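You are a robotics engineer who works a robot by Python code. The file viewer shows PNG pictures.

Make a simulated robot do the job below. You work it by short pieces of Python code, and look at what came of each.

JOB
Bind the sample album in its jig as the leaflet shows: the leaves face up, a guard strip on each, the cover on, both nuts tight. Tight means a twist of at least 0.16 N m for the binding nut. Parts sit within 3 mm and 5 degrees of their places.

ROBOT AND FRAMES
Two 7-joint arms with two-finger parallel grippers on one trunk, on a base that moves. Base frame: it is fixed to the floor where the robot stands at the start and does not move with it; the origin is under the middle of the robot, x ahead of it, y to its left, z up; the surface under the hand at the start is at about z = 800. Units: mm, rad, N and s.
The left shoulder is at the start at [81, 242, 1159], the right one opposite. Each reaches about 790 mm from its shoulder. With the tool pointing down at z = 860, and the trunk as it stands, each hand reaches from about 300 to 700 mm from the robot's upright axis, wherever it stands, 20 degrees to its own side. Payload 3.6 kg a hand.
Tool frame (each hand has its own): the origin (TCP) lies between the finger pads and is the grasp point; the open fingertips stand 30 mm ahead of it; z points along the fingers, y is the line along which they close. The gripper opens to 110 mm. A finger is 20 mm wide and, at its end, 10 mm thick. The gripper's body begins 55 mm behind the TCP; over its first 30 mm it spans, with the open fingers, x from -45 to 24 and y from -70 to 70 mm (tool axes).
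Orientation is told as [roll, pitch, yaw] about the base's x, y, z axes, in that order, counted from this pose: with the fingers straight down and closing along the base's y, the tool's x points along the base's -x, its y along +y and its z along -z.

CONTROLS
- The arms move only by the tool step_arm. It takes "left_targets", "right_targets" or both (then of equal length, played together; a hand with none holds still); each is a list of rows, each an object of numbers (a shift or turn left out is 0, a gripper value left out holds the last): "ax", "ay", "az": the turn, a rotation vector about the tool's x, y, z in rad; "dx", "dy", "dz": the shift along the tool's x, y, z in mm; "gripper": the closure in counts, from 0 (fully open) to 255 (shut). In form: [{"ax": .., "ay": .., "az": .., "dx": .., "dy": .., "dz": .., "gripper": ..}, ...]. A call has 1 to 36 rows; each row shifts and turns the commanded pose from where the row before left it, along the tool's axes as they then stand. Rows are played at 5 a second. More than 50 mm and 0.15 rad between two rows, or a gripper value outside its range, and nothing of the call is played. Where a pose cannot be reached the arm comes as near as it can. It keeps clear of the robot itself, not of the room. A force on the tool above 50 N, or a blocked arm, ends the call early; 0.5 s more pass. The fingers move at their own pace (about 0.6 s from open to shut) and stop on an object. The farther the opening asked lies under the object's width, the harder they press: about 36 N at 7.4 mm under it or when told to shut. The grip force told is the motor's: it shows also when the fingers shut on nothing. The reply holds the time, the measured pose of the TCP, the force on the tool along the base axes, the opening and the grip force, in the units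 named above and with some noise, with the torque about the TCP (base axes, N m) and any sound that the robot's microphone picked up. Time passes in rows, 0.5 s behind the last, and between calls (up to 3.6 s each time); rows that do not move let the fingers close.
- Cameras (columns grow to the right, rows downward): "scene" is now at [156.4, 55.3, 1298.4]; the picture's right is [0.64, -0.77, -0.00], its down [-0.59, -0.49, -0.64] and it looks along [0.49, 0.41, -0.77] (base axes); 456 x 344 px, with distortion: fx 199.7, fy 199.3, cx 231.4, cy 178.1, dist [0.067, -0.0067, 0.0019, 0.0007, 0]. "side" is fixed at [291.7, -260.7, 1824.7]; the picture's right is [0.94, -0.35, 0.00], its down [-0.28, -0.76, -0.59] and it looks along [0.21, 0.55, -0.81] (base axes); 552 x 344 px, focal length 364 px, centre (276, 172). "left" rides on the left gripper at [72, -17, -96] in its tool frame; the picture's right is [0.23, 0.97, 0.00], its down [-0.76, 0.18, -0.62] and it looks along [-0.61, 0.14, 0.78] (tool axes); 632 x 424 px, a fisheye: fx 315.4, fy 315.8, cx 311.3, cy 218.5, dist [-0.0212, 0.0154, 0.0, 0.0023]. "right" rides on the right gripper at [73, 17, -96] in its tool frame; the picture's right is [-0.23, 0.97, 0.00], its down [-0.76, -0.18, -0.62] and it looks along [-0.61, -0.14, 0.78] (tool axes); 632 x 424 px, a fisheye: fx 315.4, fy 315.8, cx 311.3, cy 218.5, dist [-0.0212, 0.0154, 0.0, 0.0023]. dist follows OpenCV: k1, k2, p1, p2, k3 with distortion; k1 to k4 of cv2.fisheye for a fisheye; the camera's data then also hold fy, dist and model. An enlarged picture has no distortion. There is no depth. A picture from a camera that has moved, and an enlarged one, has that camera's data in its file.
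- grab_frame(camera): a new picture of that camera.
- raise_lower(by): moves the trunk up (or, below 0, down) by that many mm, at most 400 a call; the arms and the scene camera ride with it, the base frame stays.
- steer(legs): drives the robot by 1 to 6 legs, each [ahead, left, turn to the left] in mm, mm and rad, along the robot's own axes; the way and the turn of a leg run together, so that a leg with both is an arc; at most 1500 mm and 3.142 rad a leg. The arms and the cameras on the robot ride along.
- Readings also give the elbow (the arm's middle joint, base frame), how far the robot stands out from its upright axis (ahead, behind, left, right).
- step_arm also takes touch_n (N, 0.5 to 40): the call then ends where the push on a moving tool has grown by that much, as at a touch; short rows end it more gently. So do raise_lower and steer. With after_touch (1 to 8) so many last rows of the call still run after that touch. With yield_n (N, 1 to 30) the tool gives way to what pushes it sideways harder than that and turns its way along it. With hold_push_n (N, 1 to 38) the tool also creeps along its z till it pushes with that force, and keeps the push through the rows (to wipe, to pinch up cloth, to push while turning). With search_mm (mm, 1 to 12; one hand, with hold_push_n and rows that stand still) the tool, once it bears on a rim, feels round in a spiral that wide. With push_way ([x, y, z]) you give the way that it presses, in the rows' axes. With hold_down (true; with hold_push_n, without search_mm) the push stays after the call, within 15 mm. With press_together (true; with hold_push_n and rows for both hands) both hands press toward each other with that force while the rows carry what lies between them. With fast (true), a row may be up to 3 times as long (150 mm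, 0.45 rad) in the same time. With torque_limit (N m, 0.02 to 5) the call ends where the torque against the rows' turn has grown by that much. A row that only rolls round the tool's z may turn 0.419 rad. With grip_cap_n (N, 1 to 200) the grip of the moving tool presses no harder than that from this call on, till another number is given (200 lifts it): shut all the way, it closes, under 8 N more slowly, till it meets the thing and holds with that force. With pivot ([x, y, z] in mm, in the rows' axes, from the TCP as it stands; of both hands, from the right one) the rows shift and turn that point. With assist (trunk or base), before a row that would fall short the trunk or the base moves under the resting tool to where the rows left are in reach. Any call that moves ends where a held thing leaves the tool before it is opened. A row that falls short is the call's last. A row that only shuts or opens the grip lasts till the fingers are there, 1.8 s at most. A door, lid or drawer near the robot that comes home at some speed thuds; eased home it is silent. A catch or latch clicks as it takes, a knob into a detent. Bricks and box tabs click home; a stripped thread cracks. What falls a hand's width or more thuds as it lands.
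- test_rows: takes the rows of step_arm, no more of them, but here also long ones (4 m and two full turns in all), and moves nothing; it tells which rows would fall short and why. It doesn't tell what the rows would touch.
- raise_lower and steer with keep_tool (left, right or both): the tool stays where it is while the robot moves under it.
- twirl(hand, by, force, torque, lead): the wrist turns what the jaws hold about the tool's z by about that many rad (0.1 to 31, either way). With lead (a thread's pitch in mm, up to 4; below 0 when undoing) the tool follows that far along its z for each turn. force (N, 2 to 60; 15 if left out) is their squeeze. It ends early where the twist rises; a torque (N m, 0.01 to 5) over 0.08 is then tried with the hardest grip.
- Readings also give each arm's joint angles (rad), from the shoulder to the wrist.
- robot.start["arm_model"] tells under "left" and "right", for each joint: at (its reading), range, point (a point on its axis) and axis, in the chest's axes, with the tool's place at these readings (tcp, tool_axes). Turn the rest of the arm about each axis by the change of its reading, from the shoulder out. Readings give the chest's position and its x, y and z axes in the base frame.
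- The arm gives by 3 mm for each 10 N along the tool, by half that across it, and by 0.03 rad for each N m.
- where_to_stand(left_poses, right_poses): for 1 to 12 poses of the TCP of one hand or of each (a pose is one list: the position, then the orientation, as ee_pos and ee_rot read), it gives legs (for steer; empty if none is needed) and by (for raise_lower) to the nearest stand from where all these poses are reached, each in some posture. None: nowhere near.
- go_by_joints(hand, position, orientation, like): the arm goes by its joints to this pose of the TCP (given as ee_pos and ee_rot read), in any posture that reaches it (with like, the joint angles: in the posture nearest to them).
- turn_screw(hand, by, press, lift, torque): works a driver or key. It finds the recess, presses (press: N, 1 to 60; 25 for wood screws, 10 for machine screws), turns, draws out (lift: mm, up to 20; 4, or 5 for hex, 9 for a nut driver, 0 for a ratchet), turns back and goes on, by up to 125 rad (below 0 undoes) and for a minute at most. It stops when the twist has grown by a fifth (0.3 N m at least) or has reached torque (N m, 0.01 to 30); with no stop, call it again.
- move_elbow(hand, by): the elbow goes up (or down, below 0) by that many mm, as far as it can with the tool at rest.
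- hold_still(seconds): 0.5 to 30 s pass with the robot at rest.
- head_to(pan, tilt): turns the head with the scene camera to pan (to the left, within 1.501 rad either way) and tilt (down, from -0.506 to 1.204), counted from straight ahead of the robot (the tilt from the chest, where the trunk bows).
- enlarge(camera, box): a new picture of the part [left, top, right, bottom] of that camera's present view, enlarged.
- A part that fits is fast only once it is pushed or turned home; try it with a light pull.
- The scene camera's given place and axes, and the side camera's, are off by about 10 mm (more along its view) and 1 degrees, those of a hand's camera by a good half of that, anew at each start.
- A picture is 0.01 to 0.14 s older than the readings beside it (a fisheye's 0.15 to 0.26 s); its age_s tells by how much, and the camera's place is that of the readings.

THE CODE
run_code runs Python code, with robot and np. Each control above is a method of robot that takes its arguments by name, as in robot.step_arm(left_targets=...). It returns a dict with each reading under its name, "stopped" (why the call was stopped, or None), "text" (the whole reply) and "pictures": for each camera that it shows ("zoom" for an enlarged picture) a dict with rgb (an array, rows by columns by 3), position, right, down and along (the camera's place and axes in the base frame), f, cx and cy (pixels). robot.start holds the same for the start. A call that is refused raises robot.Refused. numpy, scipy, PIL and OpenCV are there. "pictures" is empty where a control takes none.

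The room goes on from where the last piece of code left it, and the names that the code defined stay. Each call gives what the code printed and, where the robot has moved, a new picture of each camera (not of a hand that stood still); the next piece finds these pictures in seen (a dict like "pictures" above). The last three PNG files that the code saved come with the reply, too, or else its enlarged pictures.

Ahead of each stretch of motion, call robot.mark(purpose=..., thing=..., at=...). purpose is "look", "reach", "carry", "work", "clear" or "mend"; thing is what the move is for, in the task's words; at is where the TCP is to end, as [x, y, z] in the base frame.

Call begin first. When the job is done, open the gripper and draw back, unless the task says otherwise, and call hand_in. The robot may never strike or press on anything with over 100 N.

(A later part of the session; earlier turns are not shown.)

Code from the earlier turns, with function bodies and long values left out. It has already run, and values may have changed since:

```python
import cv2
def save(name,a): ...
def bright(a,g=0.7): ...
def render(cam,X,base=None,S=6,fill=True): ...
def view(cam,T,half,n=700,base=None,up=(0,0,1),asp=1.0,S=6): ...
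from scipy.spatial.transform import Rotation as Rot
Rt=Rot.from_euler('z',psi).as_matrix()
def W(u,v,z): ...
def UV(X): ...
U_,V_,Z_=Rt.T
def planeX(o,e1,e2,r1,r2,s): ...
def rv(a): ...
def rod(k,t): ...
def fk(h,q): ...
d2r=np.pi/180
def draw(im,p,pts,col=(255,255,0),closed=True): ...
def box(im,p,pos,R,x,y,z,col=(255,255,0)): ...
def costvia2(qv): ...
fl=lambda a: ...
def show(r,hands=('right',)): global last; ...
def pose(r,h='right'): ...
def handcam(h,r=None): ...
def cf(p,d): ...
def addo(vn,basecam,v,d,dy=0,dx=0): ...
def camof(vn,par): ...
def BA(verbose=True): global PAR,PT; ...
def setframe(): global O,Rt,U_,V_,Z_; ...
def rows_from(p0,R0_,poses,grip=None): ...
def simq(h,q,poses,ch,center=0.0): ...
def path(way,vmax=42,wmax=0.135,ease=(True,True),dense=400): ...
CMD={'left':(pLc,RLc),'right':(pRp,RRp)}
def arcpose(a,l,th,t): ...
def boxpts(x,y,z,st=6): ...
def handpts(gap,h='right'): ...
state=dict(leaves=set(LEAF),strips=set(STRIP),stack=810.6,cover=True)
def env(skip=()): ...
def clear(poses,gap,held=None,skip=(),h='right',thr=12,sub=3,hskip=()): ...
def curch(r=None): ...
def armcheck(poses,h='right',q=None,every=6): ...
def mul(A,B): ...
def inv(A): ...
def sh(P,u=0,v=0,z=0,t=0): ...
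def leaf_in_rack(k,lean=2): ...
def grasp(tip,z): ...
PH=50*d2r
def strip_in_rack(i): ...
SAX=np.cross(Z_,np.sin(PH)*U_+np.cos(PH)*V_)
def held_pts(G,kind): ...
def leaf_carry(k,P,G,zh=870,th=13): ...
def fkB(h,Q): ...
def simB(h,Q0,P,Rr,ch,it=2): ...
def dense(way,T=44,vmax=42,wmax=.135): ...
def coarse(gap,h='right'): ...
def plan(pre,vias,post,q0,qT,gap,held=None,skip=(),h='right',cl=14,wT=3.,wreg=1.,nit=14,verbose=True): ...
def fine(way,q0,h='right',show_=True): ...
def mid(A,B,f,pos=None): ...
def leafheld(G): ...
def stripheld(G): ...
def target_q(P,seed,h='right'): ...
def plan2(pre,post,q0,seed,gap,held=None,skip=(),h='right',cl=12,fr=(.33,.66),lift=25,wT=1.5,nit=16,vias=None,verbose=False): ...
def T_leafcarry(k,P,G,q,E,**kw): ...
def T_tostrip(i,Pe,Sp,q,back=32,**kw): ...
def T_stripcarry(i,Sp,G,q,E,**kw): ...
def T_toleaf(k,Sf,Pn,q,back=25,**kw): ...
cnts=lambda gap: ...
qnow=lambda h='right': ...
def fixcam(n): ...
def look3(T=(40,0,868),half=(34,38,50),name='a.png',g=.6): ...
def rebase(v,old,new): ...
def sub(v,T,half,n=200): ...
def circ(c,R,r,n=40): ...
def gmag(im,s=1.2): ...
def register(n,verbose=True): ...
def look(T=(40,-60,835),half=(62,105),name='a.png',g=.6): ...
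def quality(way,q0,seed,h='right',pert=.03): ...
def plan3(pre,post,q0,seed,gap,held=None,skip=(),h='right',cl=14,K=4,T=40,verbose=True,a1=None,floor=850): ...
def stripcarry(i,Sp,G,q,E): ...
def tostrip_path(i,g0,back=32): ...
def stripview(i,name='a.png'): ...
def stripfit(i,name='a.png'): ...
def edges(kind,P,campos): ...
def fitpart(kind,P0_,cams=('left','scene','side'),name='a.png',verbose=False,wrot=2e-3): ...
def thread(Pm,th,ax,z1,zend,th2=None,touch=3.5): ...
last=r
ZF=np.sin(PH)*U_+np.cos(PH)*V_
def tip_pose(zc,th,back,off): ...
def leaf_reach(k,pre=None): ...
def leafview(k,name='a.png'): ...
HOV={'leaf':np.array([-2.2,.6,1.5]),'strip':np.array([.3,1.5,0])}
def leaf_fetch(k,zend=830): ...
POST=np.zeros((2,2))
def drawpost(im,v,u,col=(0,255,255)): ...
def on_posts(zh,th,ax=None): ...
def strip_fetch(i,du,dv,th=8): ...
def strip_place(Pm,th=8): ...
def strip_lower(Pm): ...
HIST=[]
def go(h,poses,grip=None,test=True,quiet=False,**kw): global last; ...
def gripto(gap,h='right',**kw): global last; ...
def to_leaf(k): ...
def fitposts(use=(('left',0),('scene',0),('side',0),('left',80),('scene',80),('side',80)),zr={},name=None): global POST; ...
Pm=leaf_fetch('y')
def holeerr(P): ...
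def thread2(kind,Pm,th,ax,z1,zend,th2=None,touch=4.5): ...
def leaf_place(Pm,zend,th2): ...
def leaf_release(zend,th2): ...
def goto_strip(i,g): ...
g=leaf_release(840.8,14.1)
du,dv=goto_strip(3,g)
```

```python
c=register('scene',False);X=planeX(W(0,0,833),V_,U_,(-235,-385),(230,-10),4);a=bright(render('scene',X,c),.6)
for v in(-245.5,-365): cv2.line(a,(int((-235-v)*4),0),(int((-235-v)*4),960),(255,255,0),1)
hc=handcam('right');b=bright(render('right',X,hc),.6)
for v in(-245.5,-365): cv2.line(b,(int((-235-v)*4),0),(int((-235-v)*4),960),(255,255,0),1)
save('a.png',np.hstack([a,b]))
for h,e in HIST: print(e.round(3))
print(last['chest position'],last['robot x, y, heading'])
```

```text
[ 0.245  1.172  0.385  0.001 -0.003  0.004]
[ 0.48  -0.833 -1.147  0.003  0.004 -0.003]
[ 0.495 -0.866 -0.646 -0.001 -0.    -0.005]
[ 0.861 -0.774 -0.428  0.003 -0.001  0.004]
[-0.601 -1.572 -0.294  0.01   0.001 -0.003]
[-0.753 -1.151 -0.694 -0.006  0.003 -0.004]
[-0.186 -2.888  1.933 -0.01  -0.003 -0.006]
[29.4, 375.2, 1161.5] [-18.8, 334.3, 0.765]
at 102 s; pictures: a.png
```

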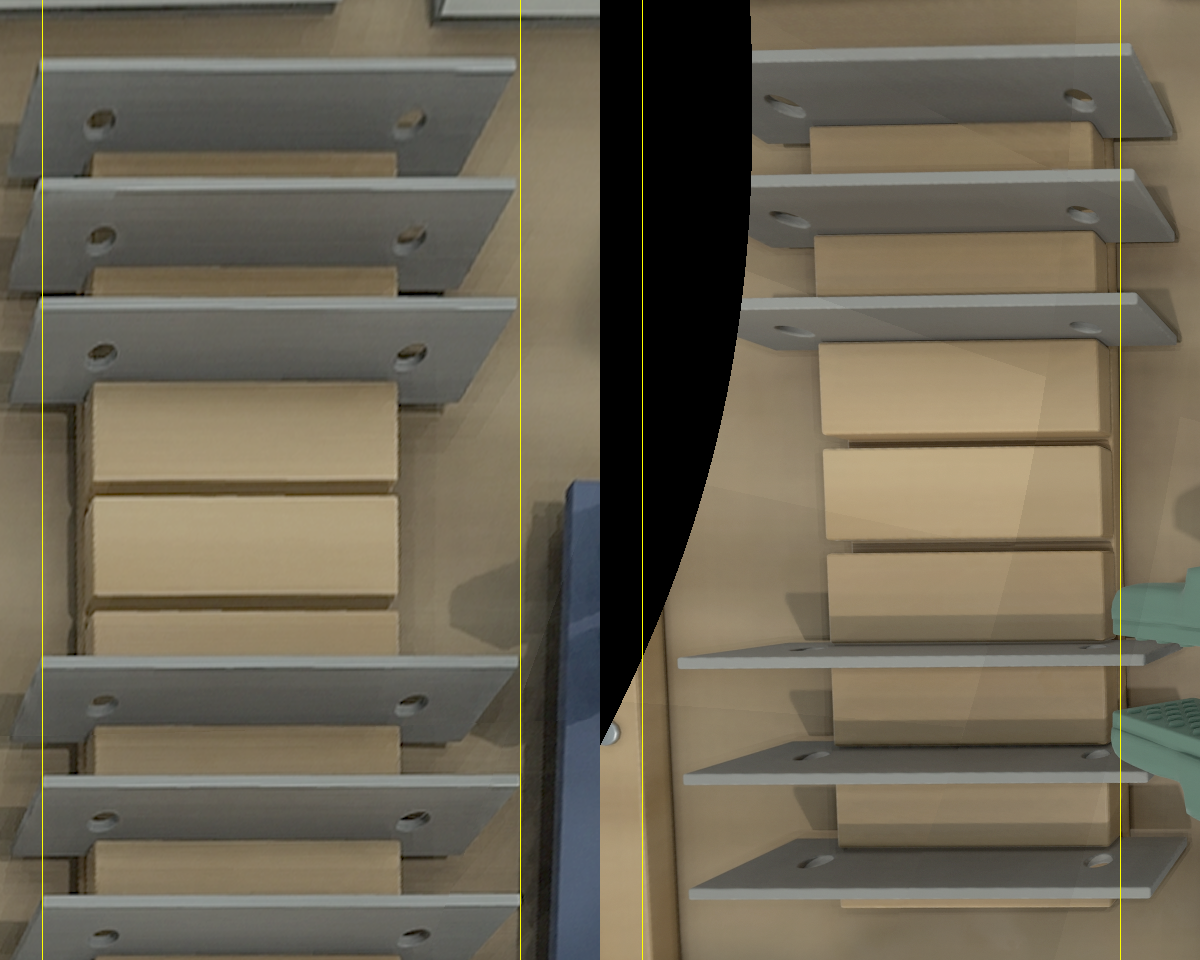

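```python
def still(s=.5,h='right'):
    global last
    r=robot.hold_still(seconds=s);last=r;p,R=pose(r,h);print('t=%.1f err'%r['t'],((p-CMD[h][0])@Rt).round(1),(Rot.from_matrix(R@CMD[h][1].T).as_rotvec()@Rt).round(3),'F',(np.array(r[h+'_mean force'])@Rt).round(2));return r
still()
X=planeX(W(0,0,833),V_,U_,(-235,-385),(230,-10),3);b=bright(render('right',X,handcam('right')),.6)
for v in(-245.5,-365): cv2.line(b,(int((-235-v)*3),0),(int((-235-v)*3),960),(255,255,0),1)
save('b.png',np.rot90(b).copy());print(stripfit(3))
```

```text
t=102.4 err [-0.  -2.5  1.8] [-0.011  0.001 -0.005] F [-0.14 -0.23  0.11]
  strip seen du -0.55 dv -1.20; reading-cmd [-0.04 -2.5   1.83]
(np.float64(-0.5096253249010875), np.float64(1.3019047852659926))
at 102 s; pictures: scene, side, b.png, a.png
```

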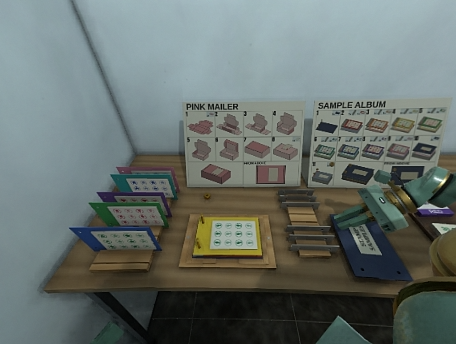

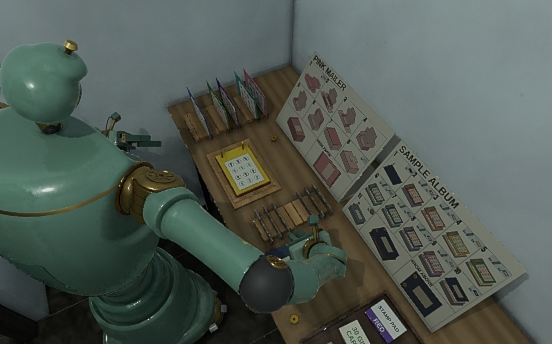

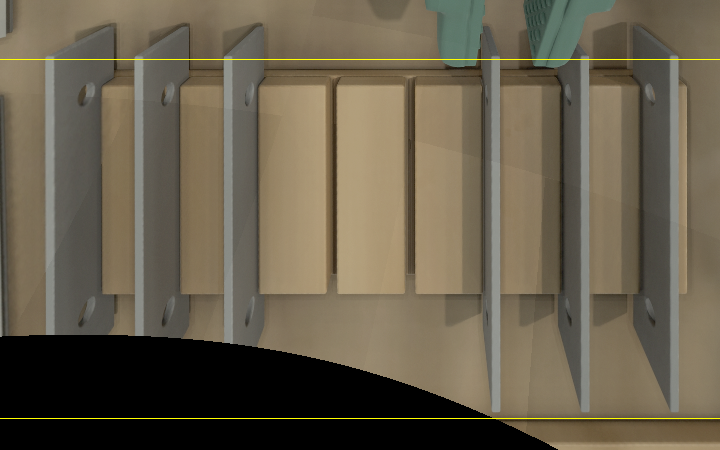

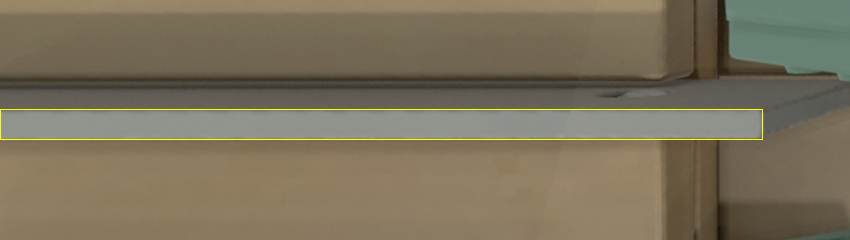

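```python
def sync(gain=.35,h='right'):
    p,R=pose(last,h);A=CMD[h];CMD[h]=(A[0]+(p-A[0])*gain,rv(Rot.from_matrix(R@A[1].T).as_rotvec()*gain)@A[1])
sync(.8);du,dv=stripfit(3);print(du,dv)
HOV['strip']=np.array([0,.9,0])
def goto_strip(i,g):
    Sp,pp,gaps=tostrip_path(i,g);robot.mark(purpose='reach',thing='guard strip',at=fl(Sp[0]))
    r=go('right',pp+[pp[-1]]*3,grip=[cnts(x) for x in gaps+[15]*3]);sync(.5);state['stack']+=1.8;look(name='c.png');fitposts();return stripfit(i,name='d.png')
Pm=strip_fetch(3,du,dv);print(holeerr(Pm))
```

```text
strip seen du -0.55 dv -1.20; reading-cmd [-0.01 -0.5   0.37]
-0.5419250649801948 -0.6996190429467893
t=104.3 grip: gap 1.9 force 35.6 F [0.  0.1 0.4]
  plan3 cost 15.5 its 12 smin 0.13 [[61, -387, 887], [45, -243, 886], [35, -60, 892], [44, 2, 902], [-14, 14, 890]]
  quality [ 0.28  0.42  0.32 25.  ]
   {('held', 'srack'): (3.2, 0), ('finger', 'postN'): (7.6, 26), ('held', 'postF'): (5.4, 26)}
t=110.2  tcp [-32.9 -19.6 888.2] F [-0.1  0.3 -0.2] gap 1.9 q [ 0.37  0.74 -1.22  2.31 -0.52 -1.52  0.31] err [-1.3  0.5  1.9] [0.004 0.002 0.005]
  holes [ -2.99   2.06 881.37] [ 76.53   2.66 872.64] normal [0.108 0.089 0.99 ] score 0.594
[-2.456  1.375  1.929]
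at 110 s; pictures: scene, right, side, a.png
```

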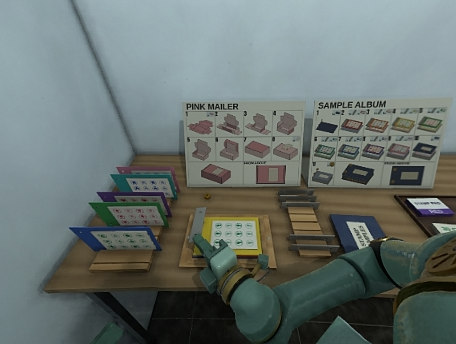

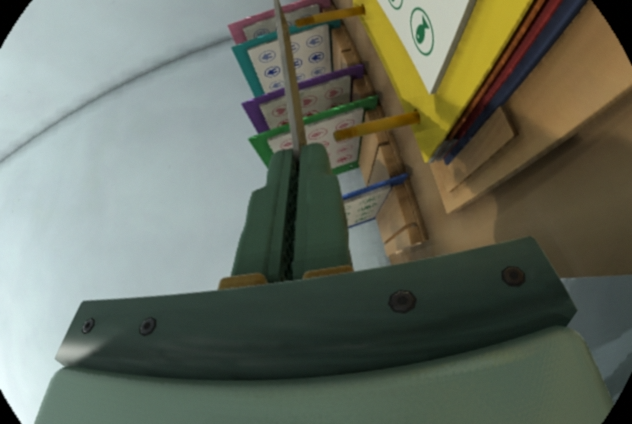

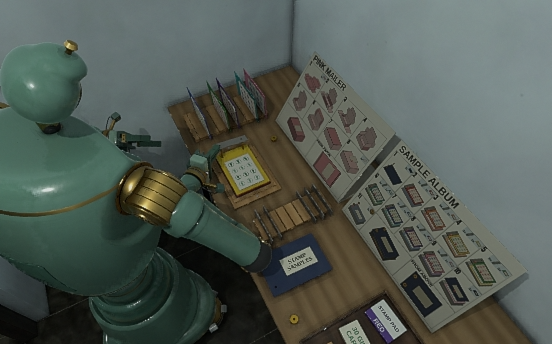

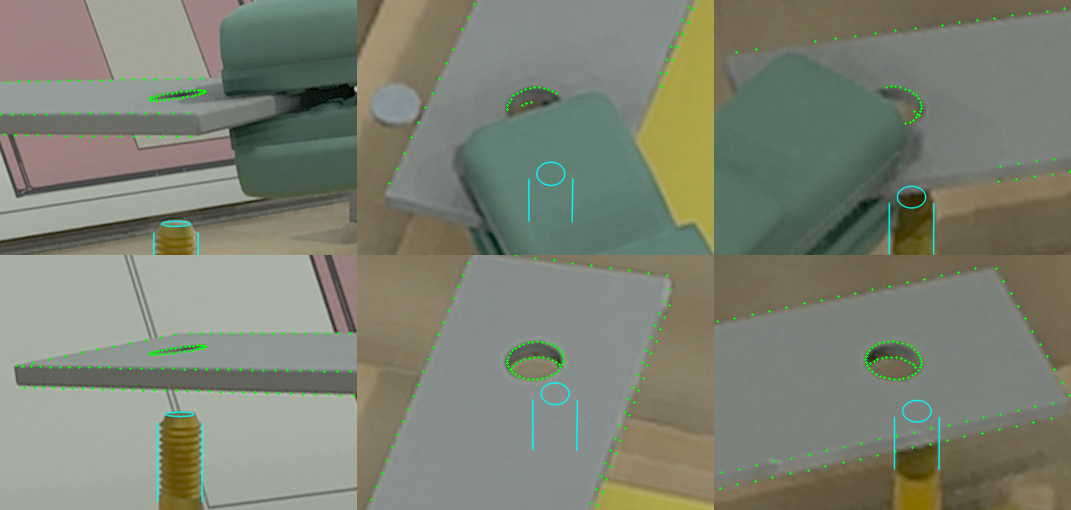

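```python
def strip_place(Pm,th=8):
    zc=state['stack']+14.2;zend=max(853,zc-1);z1=868.3+80*np.sin(th*d2r)*np.sin(PH)
    r=thread2('strip',Pm,th,SAX,z1,zend,touch=5);assert r['stopped'] is None
    Pm=fitpart('strip',on_posts(zend,th,SAX),wrot=5e-4,name='b.png');assert abs(UV(Pm[0])[2]-zend)<3
    Pw=strip_lower(Pm);fitposts();look(T=(30,-20,835),half=(55,75),name='c.png');return Pw
Pw=strip_place(Pm)
```

```text
holes [  0.2    0.1  875.97] [ 79.72   0.03 867.27] normal [0.108 0.09  0.99 ] score 0.649
  left over [ 0.74 -0.59 -0.7 ]
   {('finger', 'postN'): (1.3, 0)}
t=113.2  tcp [-30.1 -21.5 860.4] F [-1.  -1.1 -0.4] gap 1.9 q [ 0.35  0.73 -1.23  2.22 -0.6  -1.48  0.38] err [-0.1 -0.7  1.7] [0.003 0.    0.003]
  holes [  0.06   0.05 855.19] [ 79.62  -0.02 846.85] normal [0.104 0.077 0.992] score 0.584
  tip z 856.3 -> 836.6 pitch 7.9 -> 18.4
t=115.1  tcp [-30.7 -21.6 845.2] F [-0.4 -0.3  1. ] gap 6.1 q [ 0.36  0.73 -1.19  2.27 -0.34 -1.52  0.28] err [ 0.5 -0.   0.8] [ 0.005 -0.001  0.003]
  holes [ -0.35   0.27 834.1 ] [ 79.43   0.62 828.19] normal [0.072 0.193 0.979] score 0.614
  posts u -0.79 v 0.57 0.54 res [ 0.02  0.01 -0.29 -0.13  0.24 -0.07]
at 115 s; pictures: scene, right, side, b.png, a.png, c.png
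```

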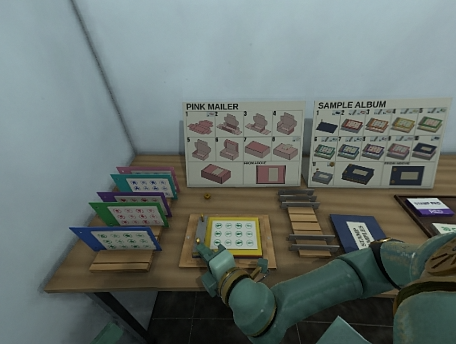

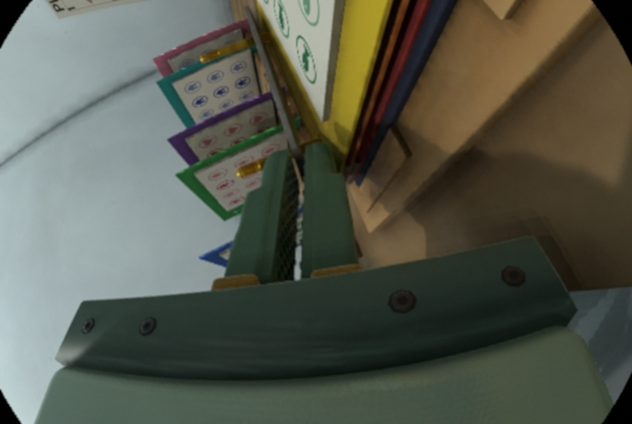

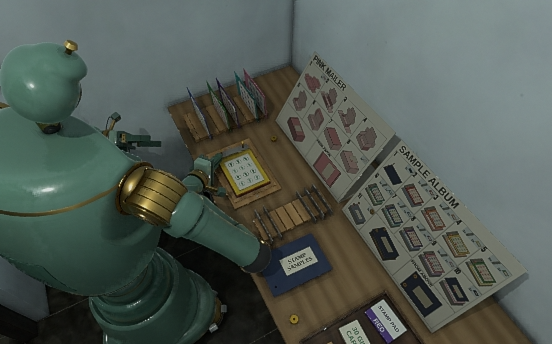

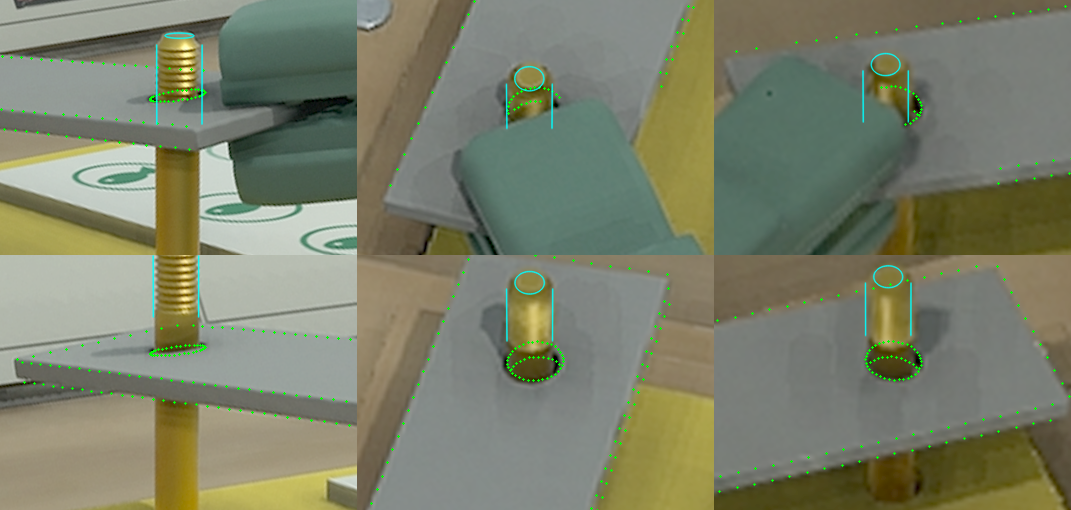

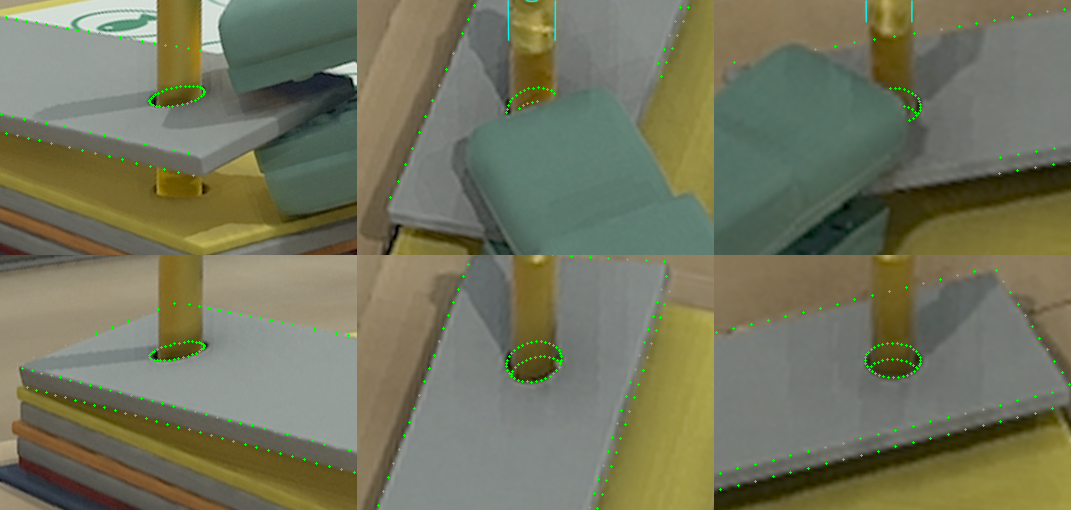

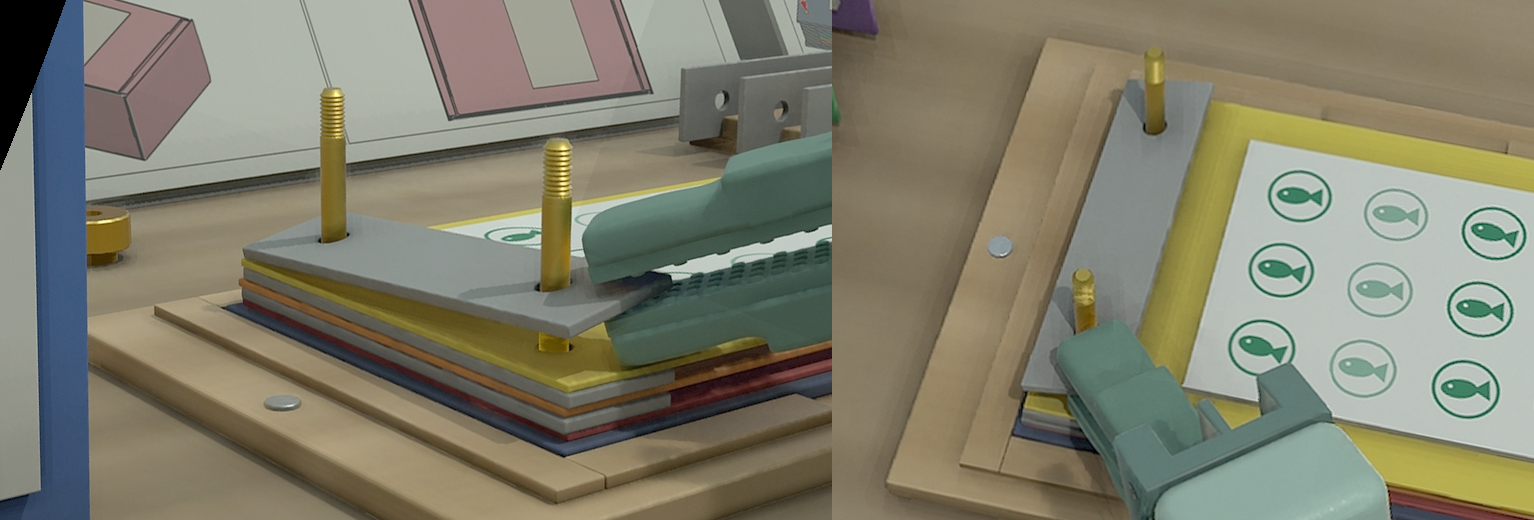

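```python
sync(.4);to_leaf('g')
```

```text
plan3 cost 5.5 its 5 smin 0.16 [[-54, -13, 866], [-25, 12, 894], [20, 16, 916], [43, 14, 927], [66, 37, 928]]
  quality [ 0.29  0.33  0.19 20.  ]
   {('finger', 'stack'): (4.9, 0), ('finger', 'leaf_v_hi'): (5.1, 21)}
t=120.9  tcp [ 69.6 105.1 903.6] F [-0.8 -0.1 -0.2] gap 20.9 q [ 1.42  0.85 -1.76  1.79 -0.47 -0.13 -1.36] err [-1.7  1.  -1. ] [-0.001 -0.002 -0.001]
at 121 s; pictures: scene, right, side, a.png, b.png
```

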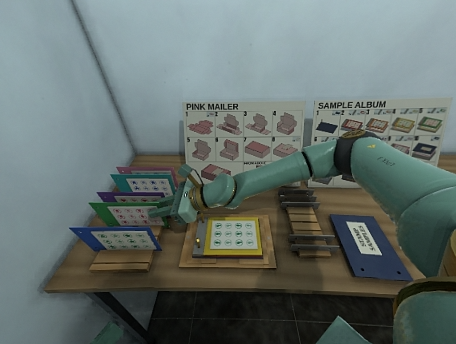

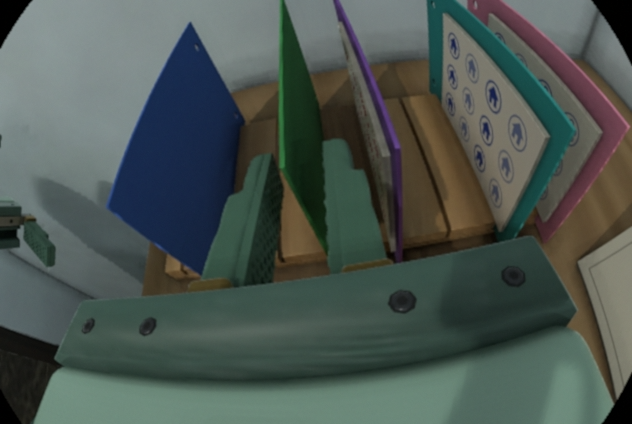

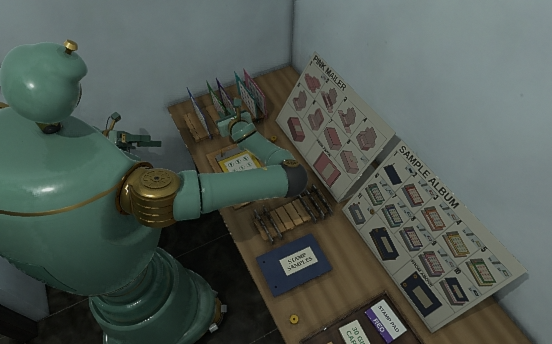

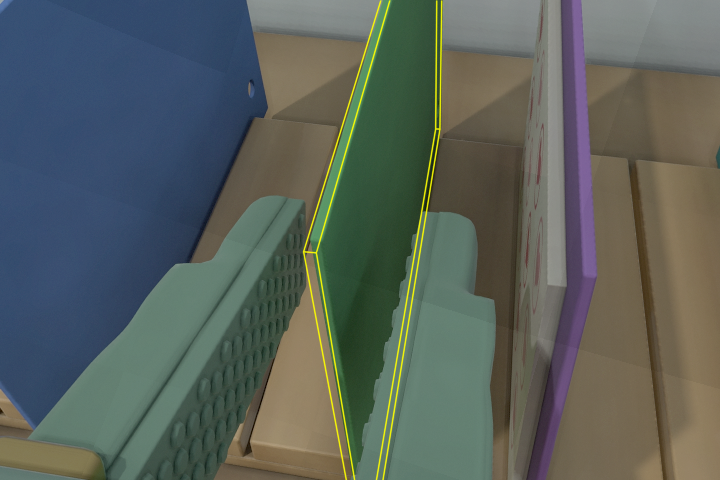

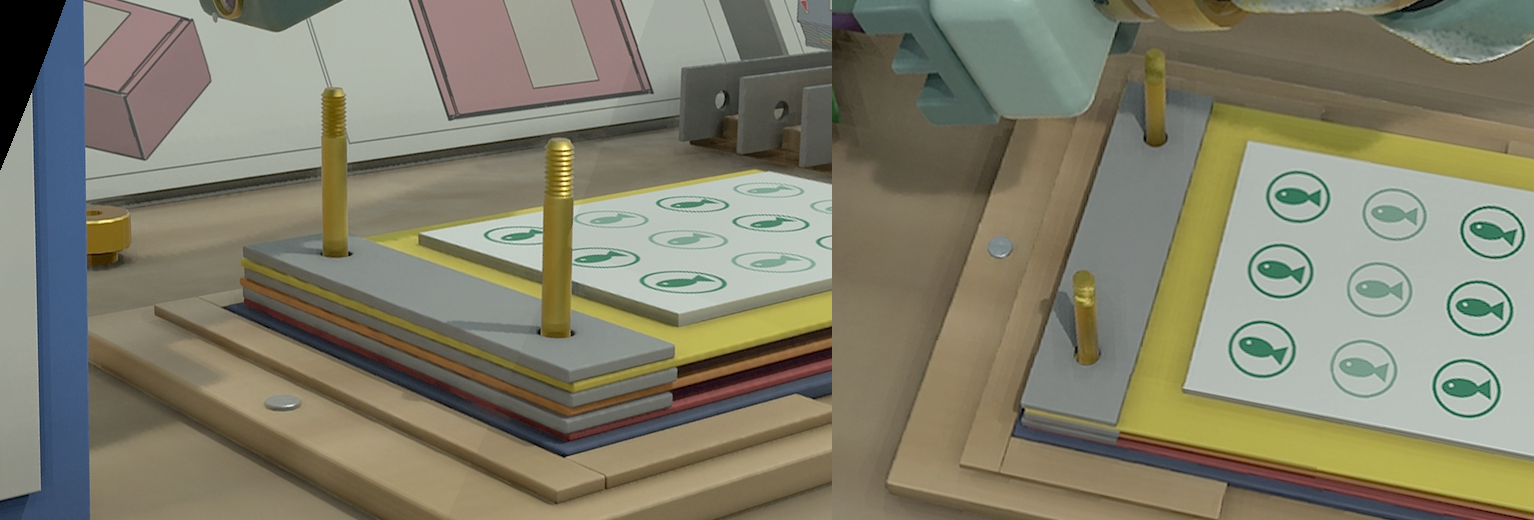

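```python
fitposts(use=(('left',0),('scene',0),('left',80),('scene',80)))
Pm=leaf_fetch('g',840);print(holeerr(Pm))
```

```text
posts u -1.16 v 0.45 0.39 res [ 0.05 -0.08 -0.06  0.11]
t=121.4 grip: gap 3.9 force 36.1 F [ 0.5 -0.2 -0.2]
  quality [ 0.46  0.19  0.18 18.  ]
   {('held', 'lrack'): (1.4, 0)}
t=126.2  tcp [  75.5 -160.7  916.3] F [-0.3 -0.3 -0.8] gap 4.0 q [ 1.07  1.48 -1.52  1.76 -0.3   1.08 -0.8 ] err [-2.3 -0.6  1.5] [-0.    -0.    -0.002]
  holes [ -2.81  -0.07 874.47] [ 77.19  -0.01 874.7 ] normal [-0.003  0.232  0.973] score 0.666
[-1.646 -0.521 -0.404]
at 126 s; pictures: scene, right, side, a.png
```

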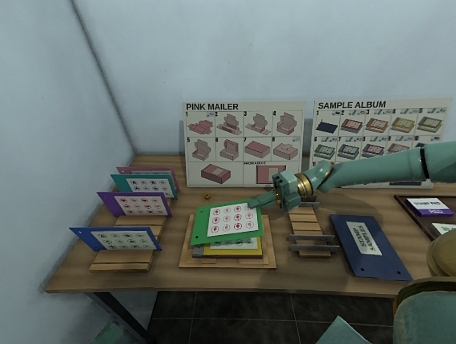

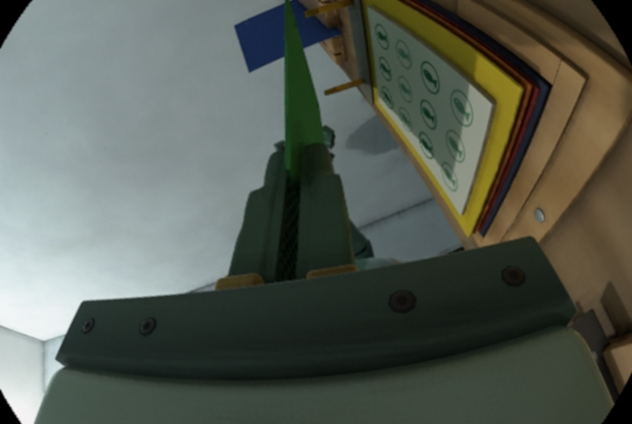

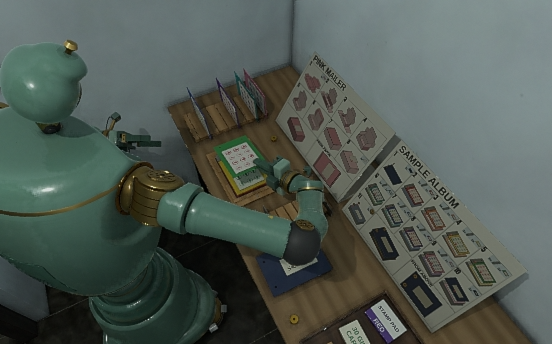

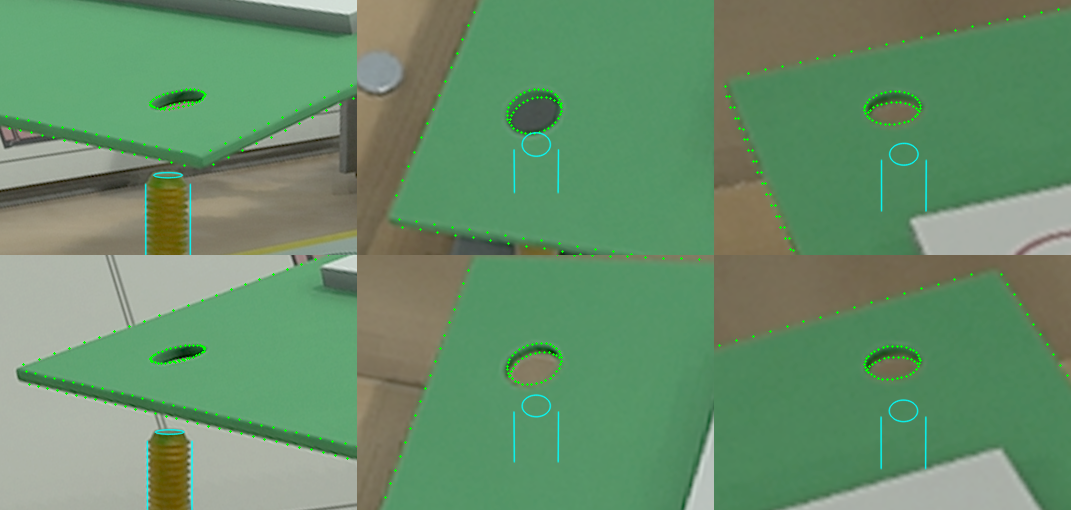

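```python
def leaf_place(Pm,zend,th):
    sync(.4);r=thread2('leaf',Pm,th,None,868.2,zend,th,touch=5.5)
    if r['stopped'] is not None: return None
    return leaf_release(zend,th)
g=leaf_place(Pm,840,11.5)
if g: du,dv=goto_strip(6,g);print(du,dv)
```

```text
holes [ -0.5    0.63 867.66] [ 79.5    0.71 867.76] normal [-0.001  0.202  0.979] score 0.710
  left over [0.67 0.17 0.32]
   {}
t=129.7  tcp [  77.8 -161.7  874.7] F [ 0.4  0.9 -0.7] gap 4.0 q [ 0.98  1.39 -1.54  1.63 -0.25  1.15 -0.97] err [ 0.3 -0.1 -0.7] [-0.004  0.004  0.004]
  holes [ -1.43  -0.24 840.25] [ 78.56  -0.53 840.29] normal [0.    0.199 0.98 ] score 0.585
  tip z 869.1 open to 61
  rows 16 margins [1.92 0.8  0.88 0.88 2.34 1.52 0.59] dq/row 0.17 elb zmin 1101 end [ 1.04  1.69 -1.69  1.44 -0.43  1.07 -2.41]
{('finger', 'stack'): (3.8, 0)}
t=135.2  tcp [ 156.2 -399.3  868.7] F [-0.2 -0.2 -0.3] gap 14.6 q [ 1.07  1.77 -1.66  1.43 -0.5   1.17 -2.4 ] err [1.2 0.2 2.6] [-0.005 -0.     0.001]
  posts u -0.84 v -0.03 0.04 res [ 0.03 -0.02 -0.24 -0.11  0.21 -0.02]
  strip seen du 0.35 dv 0.80; reading-cmd [0.59 0.08 1.32]
-0.2372426752921385 0.7191489804244305
at 135 s; pictures: scene, right, side, b.png, c.png, d.png
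```

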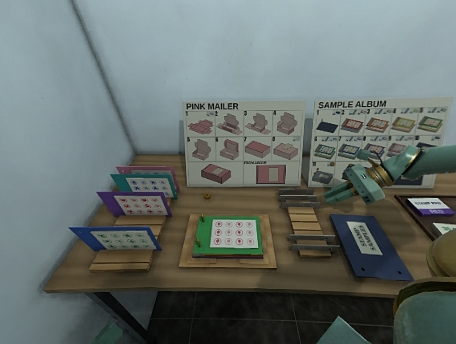

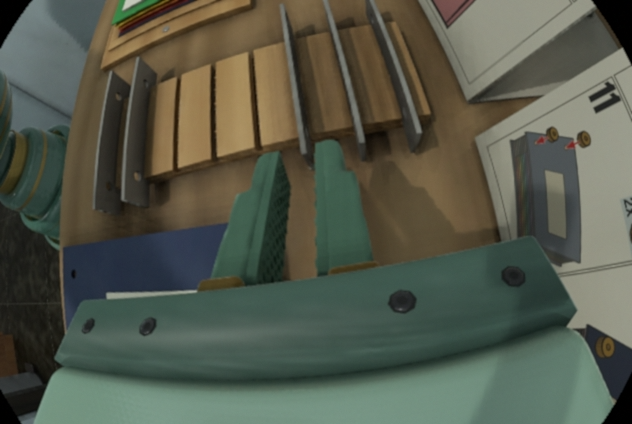

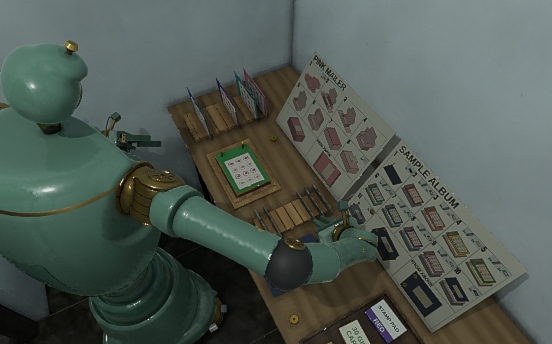

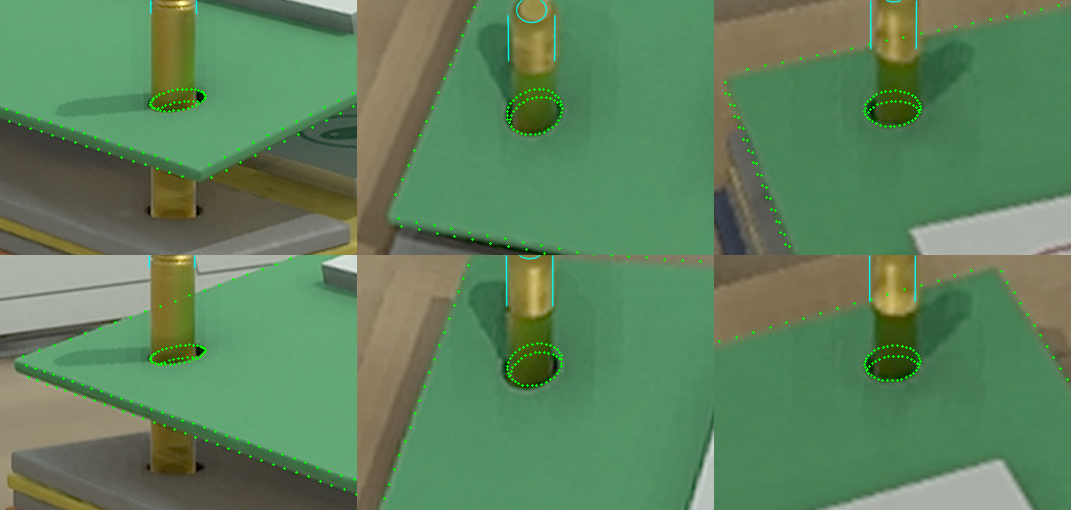

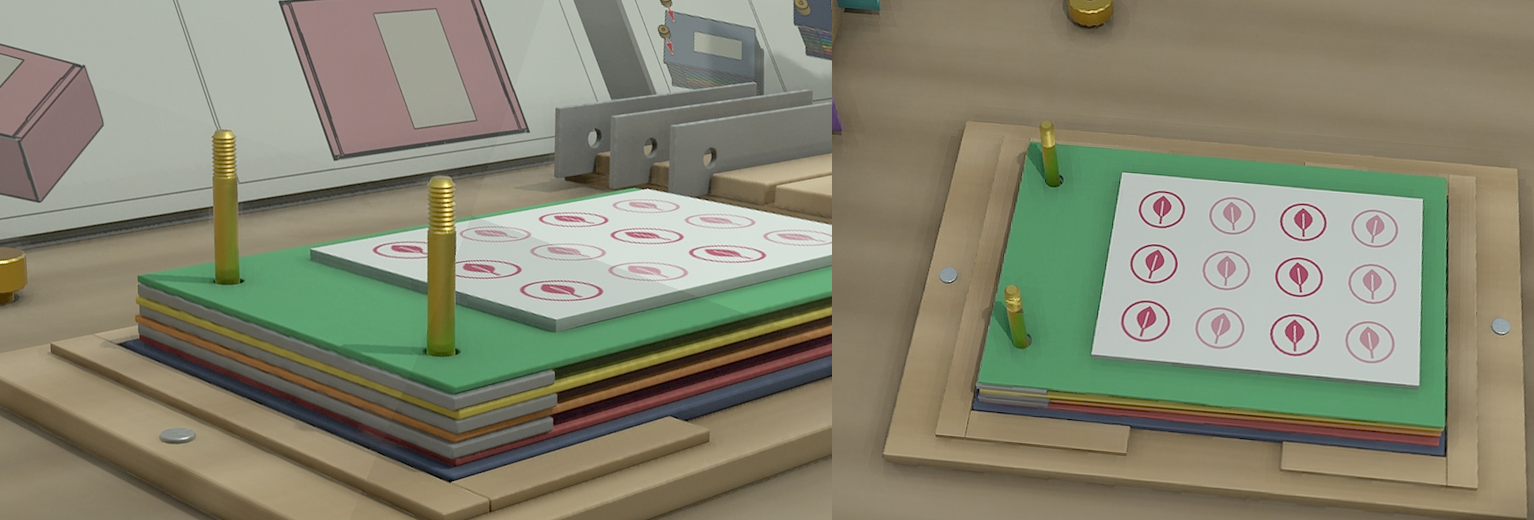

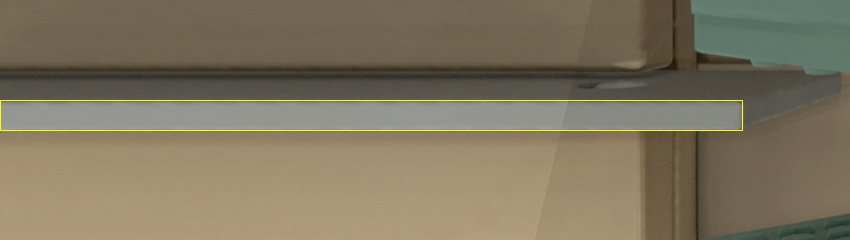

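```python
Pm=strip_fetch(6,du,dv);print(holeerr(Pm),UV(last['right_elbow']))
```

```text
t=137.1 grip: gap 2.0 force 36.0 F [-0.  -0.   0.9]
  plan3 cost 10.6 its 9 smin 0.15 [[154, -294, 872], [147, -138, 915], [123, -16, 961], [78, 46, 971], [17, 15, 927]]
  quality [ 0.25  0.19  0.29 21.  ]
   {('held', 'srack'): (3.2, 0), ('held', 'postF'): (5.4, 22)}
t=142.2  tcp [-32.9 -21.1 886.8] F [ 0.   0.3 -0.1] gap 2.0 q [ 0.52  0.77 -1.38  2.31 -0.45 -1.66  0.44] err [-1.2 -0.2  0.5] [0.    0.003 0.006]
  holes [ -5.42  -1.4  880.87] [ 74.11  -1.01 872.21] normal [0.107 0.091 0.99 ] score 0.590
[-4.81  -1.368 -1.053] [ -44.335 -397.583  930.3  ]
at 142 s; pictures: scene, right, side, a.png
```

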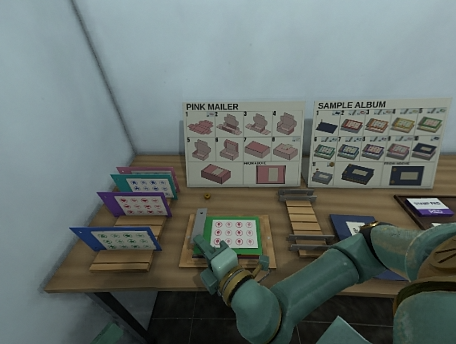

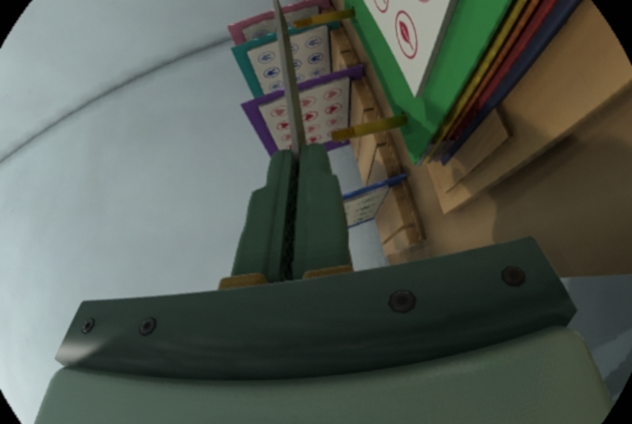

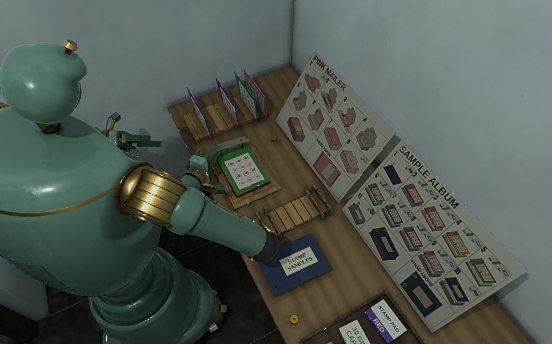

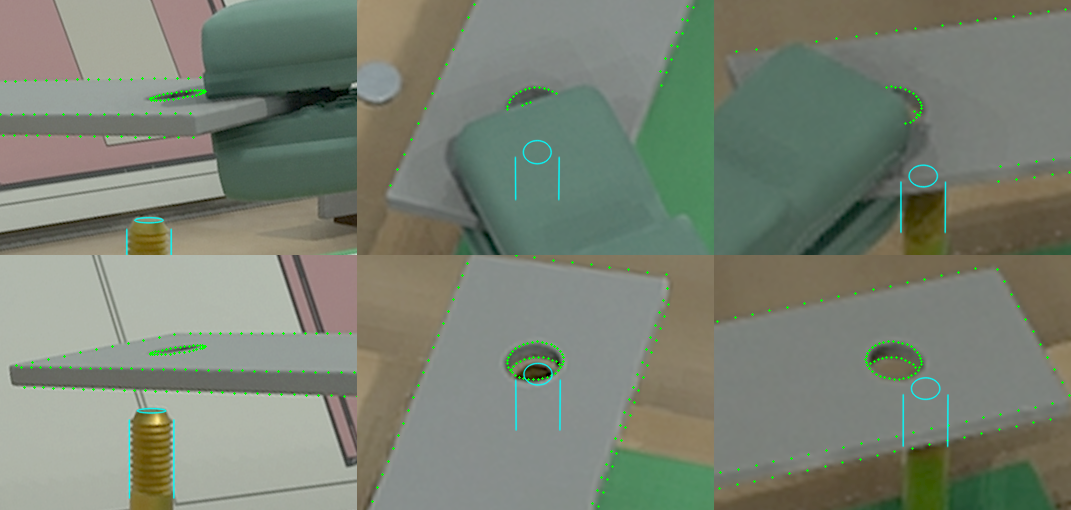

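```python
p,R=pose(last);print('hole in tool frame',(R.T@(Pm[0]-p)).round(1))
c=register('left',False);v=view('left',Pm[0],16,n=500,base=c,asp=1.4);im=bright(v['rgb'],.6)
for k in(1,-1): box(im,v,p,R,(-10,10),(k*1,k*11),(30,8),(255,0,0))
draw(im,v,circ(Pm[0]+1.4*Pm[1][:,2],Pm[1],3.7))
c=register('side',False);v2=view('side',Pm[0],16,n=500,base=c,asp=1.4);im2=bright(v2['rgb'],.6)
for k in(1,-1): box(im2,v2,p,R,(-10,10),(k*1,k*11),(30,8),(255,0,0))
draw(im2,v2,circ(Pm[0]+1.4*Pm[1][:,2],Pm[1],3.7));save('a.png',np.hstack([im,im2]))
```

```text
hole in tool frame [ 3.   1.1 34.2]
at 142 s; pictures: a.png
```

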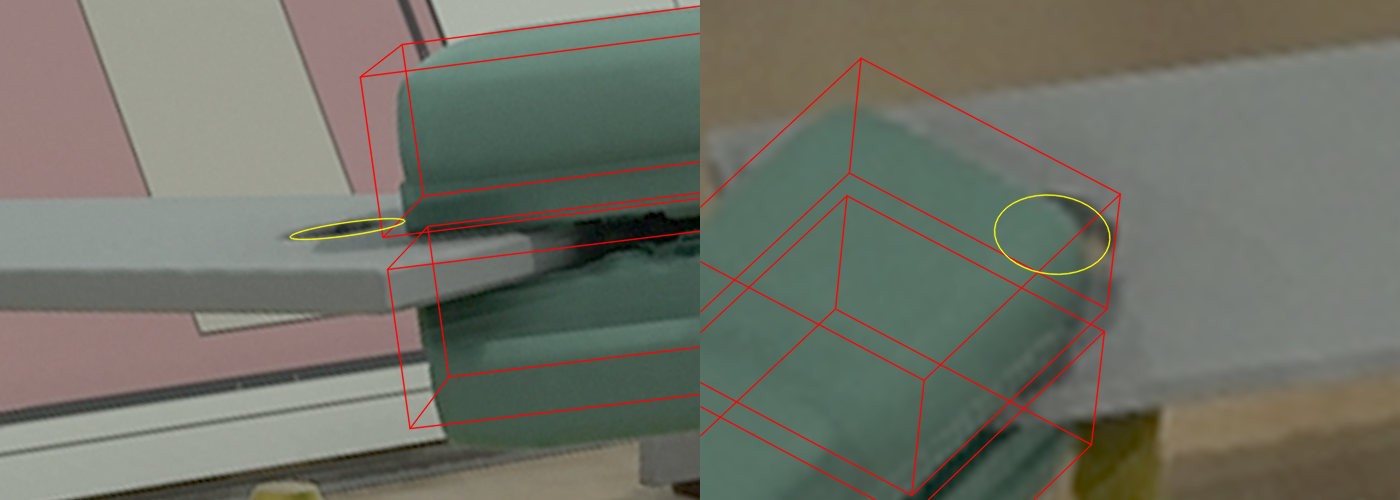

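```python
def strip_lower(Pm):
    A=CMD['right'];tipc=A[0]+30*A[1][:,2];p,R_=pose(last);hz=(R_.T@(Pm[0]-p))[2]-30
    z_act=UV(mul(Pm,(np.array([-8.5,-2.5,0]),np.eye(3)))[0])[2]
    th=np.degrees(np.arcsin(-A[1][2,2]));zc=state['stack']+14.2;th2=th
    while zc+85*np.sin(th2*d2r)-58*np.cos(th2*d2r)<807.5: th2+=.5
    ex=float(np.clip(6.5-hz,0,3));back=max(0,3.5*(th2-8)/14)
    R=rod(SAX,(th2-th)*d2r)@A[1];Pf=(tipc+(zc-z_act)*Z_-(back+ex)*ZF-30*R[:,2],R);print('  tip z %.1f -> %.1f pitch %.1f -> %.1f hole ahead %.1f'%(z_act,zc,th,th2,hz))
    A1=(A[0]-ex*ZF,A[1])
    pp=[A]+([A1] if ex>.7 else [])+(path([A1,Pf],vmax=5,ease=(False,True)) if z_act-zc>1 else [])
    r=go('right',pp+[pp[-1]]*2,grip=cnts(6.5),touch_n=7)
    return fitpart('strip',on_posts(state['stack']+12.5,7.5,SAX),wrot=1e-4)
def strip_place(Pm,th=8,z0=854):
    sync(.4);zc=state['stack']+14.2;zend=max(z0,zc-1);z1=868.3+80*np.sin(th*d2r)*np.sin(PH)
    r=thread2('strip',Pm,th,SAX,z1,zend,touch=5)
    if r['stopped'] is not None: return None
    Pm=fitpart('strip',on_posts(zend,th,SAX),wrot=5e-4,name='b.png');assert abs(UV(Pm[0])[2]-zend)<3
    Pw=strip_lower(Pm);look(T=(30,-20,835),half=(55,75),name='c.png');return Pw
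Pw=strip_place(Pm,z0=856)
```

```text
holes [  0.74   0.04 877.01] [ 80.26  -0.26 868.32] normal [0.108 0.089 0.99 ] score 0.612
  left over [ 1.34  0.07 -0.31]
   {('finger', 'postN'): (0.4, 0)}
t=145.2  tcp [-28.2 -19.1 861.3] F [ 0.5 -1.  -0.3] gap 2.0 q [ 0.51  0.76 -1.4   2.22 -0.51 -1.6   0.5 ] err [ 0.5  0.6 -0.1] [-0.001 -0.002  0.001]
  holes [  0.64   0.03 855.92] [ 80.18   0.49 847.42] normal [0.106 0.075 0.992] score 0.587
  tip z 857.0 -> 841.3 pitch 7.9 -> 15.4 hole ahead 4.8
t=147.2  tcp [-31.1 -19.7 851.2] F [ 1.5 -0.   4.8] gap 5.4 q [ 0.5   0.76 -1.35  2.26 -0.35 -1.61  0.42] err [-0.3  1.8  1.7] [ 0.004 -0.006 -0.002]
  holes [ -1.33  -0.26 841.33] [ 78.22   0.9  832.91] normal [0.102 0.15  0.983] score 0.633
at 147 s; pictures: scene, right, side, b.png, a.png, c.png
```

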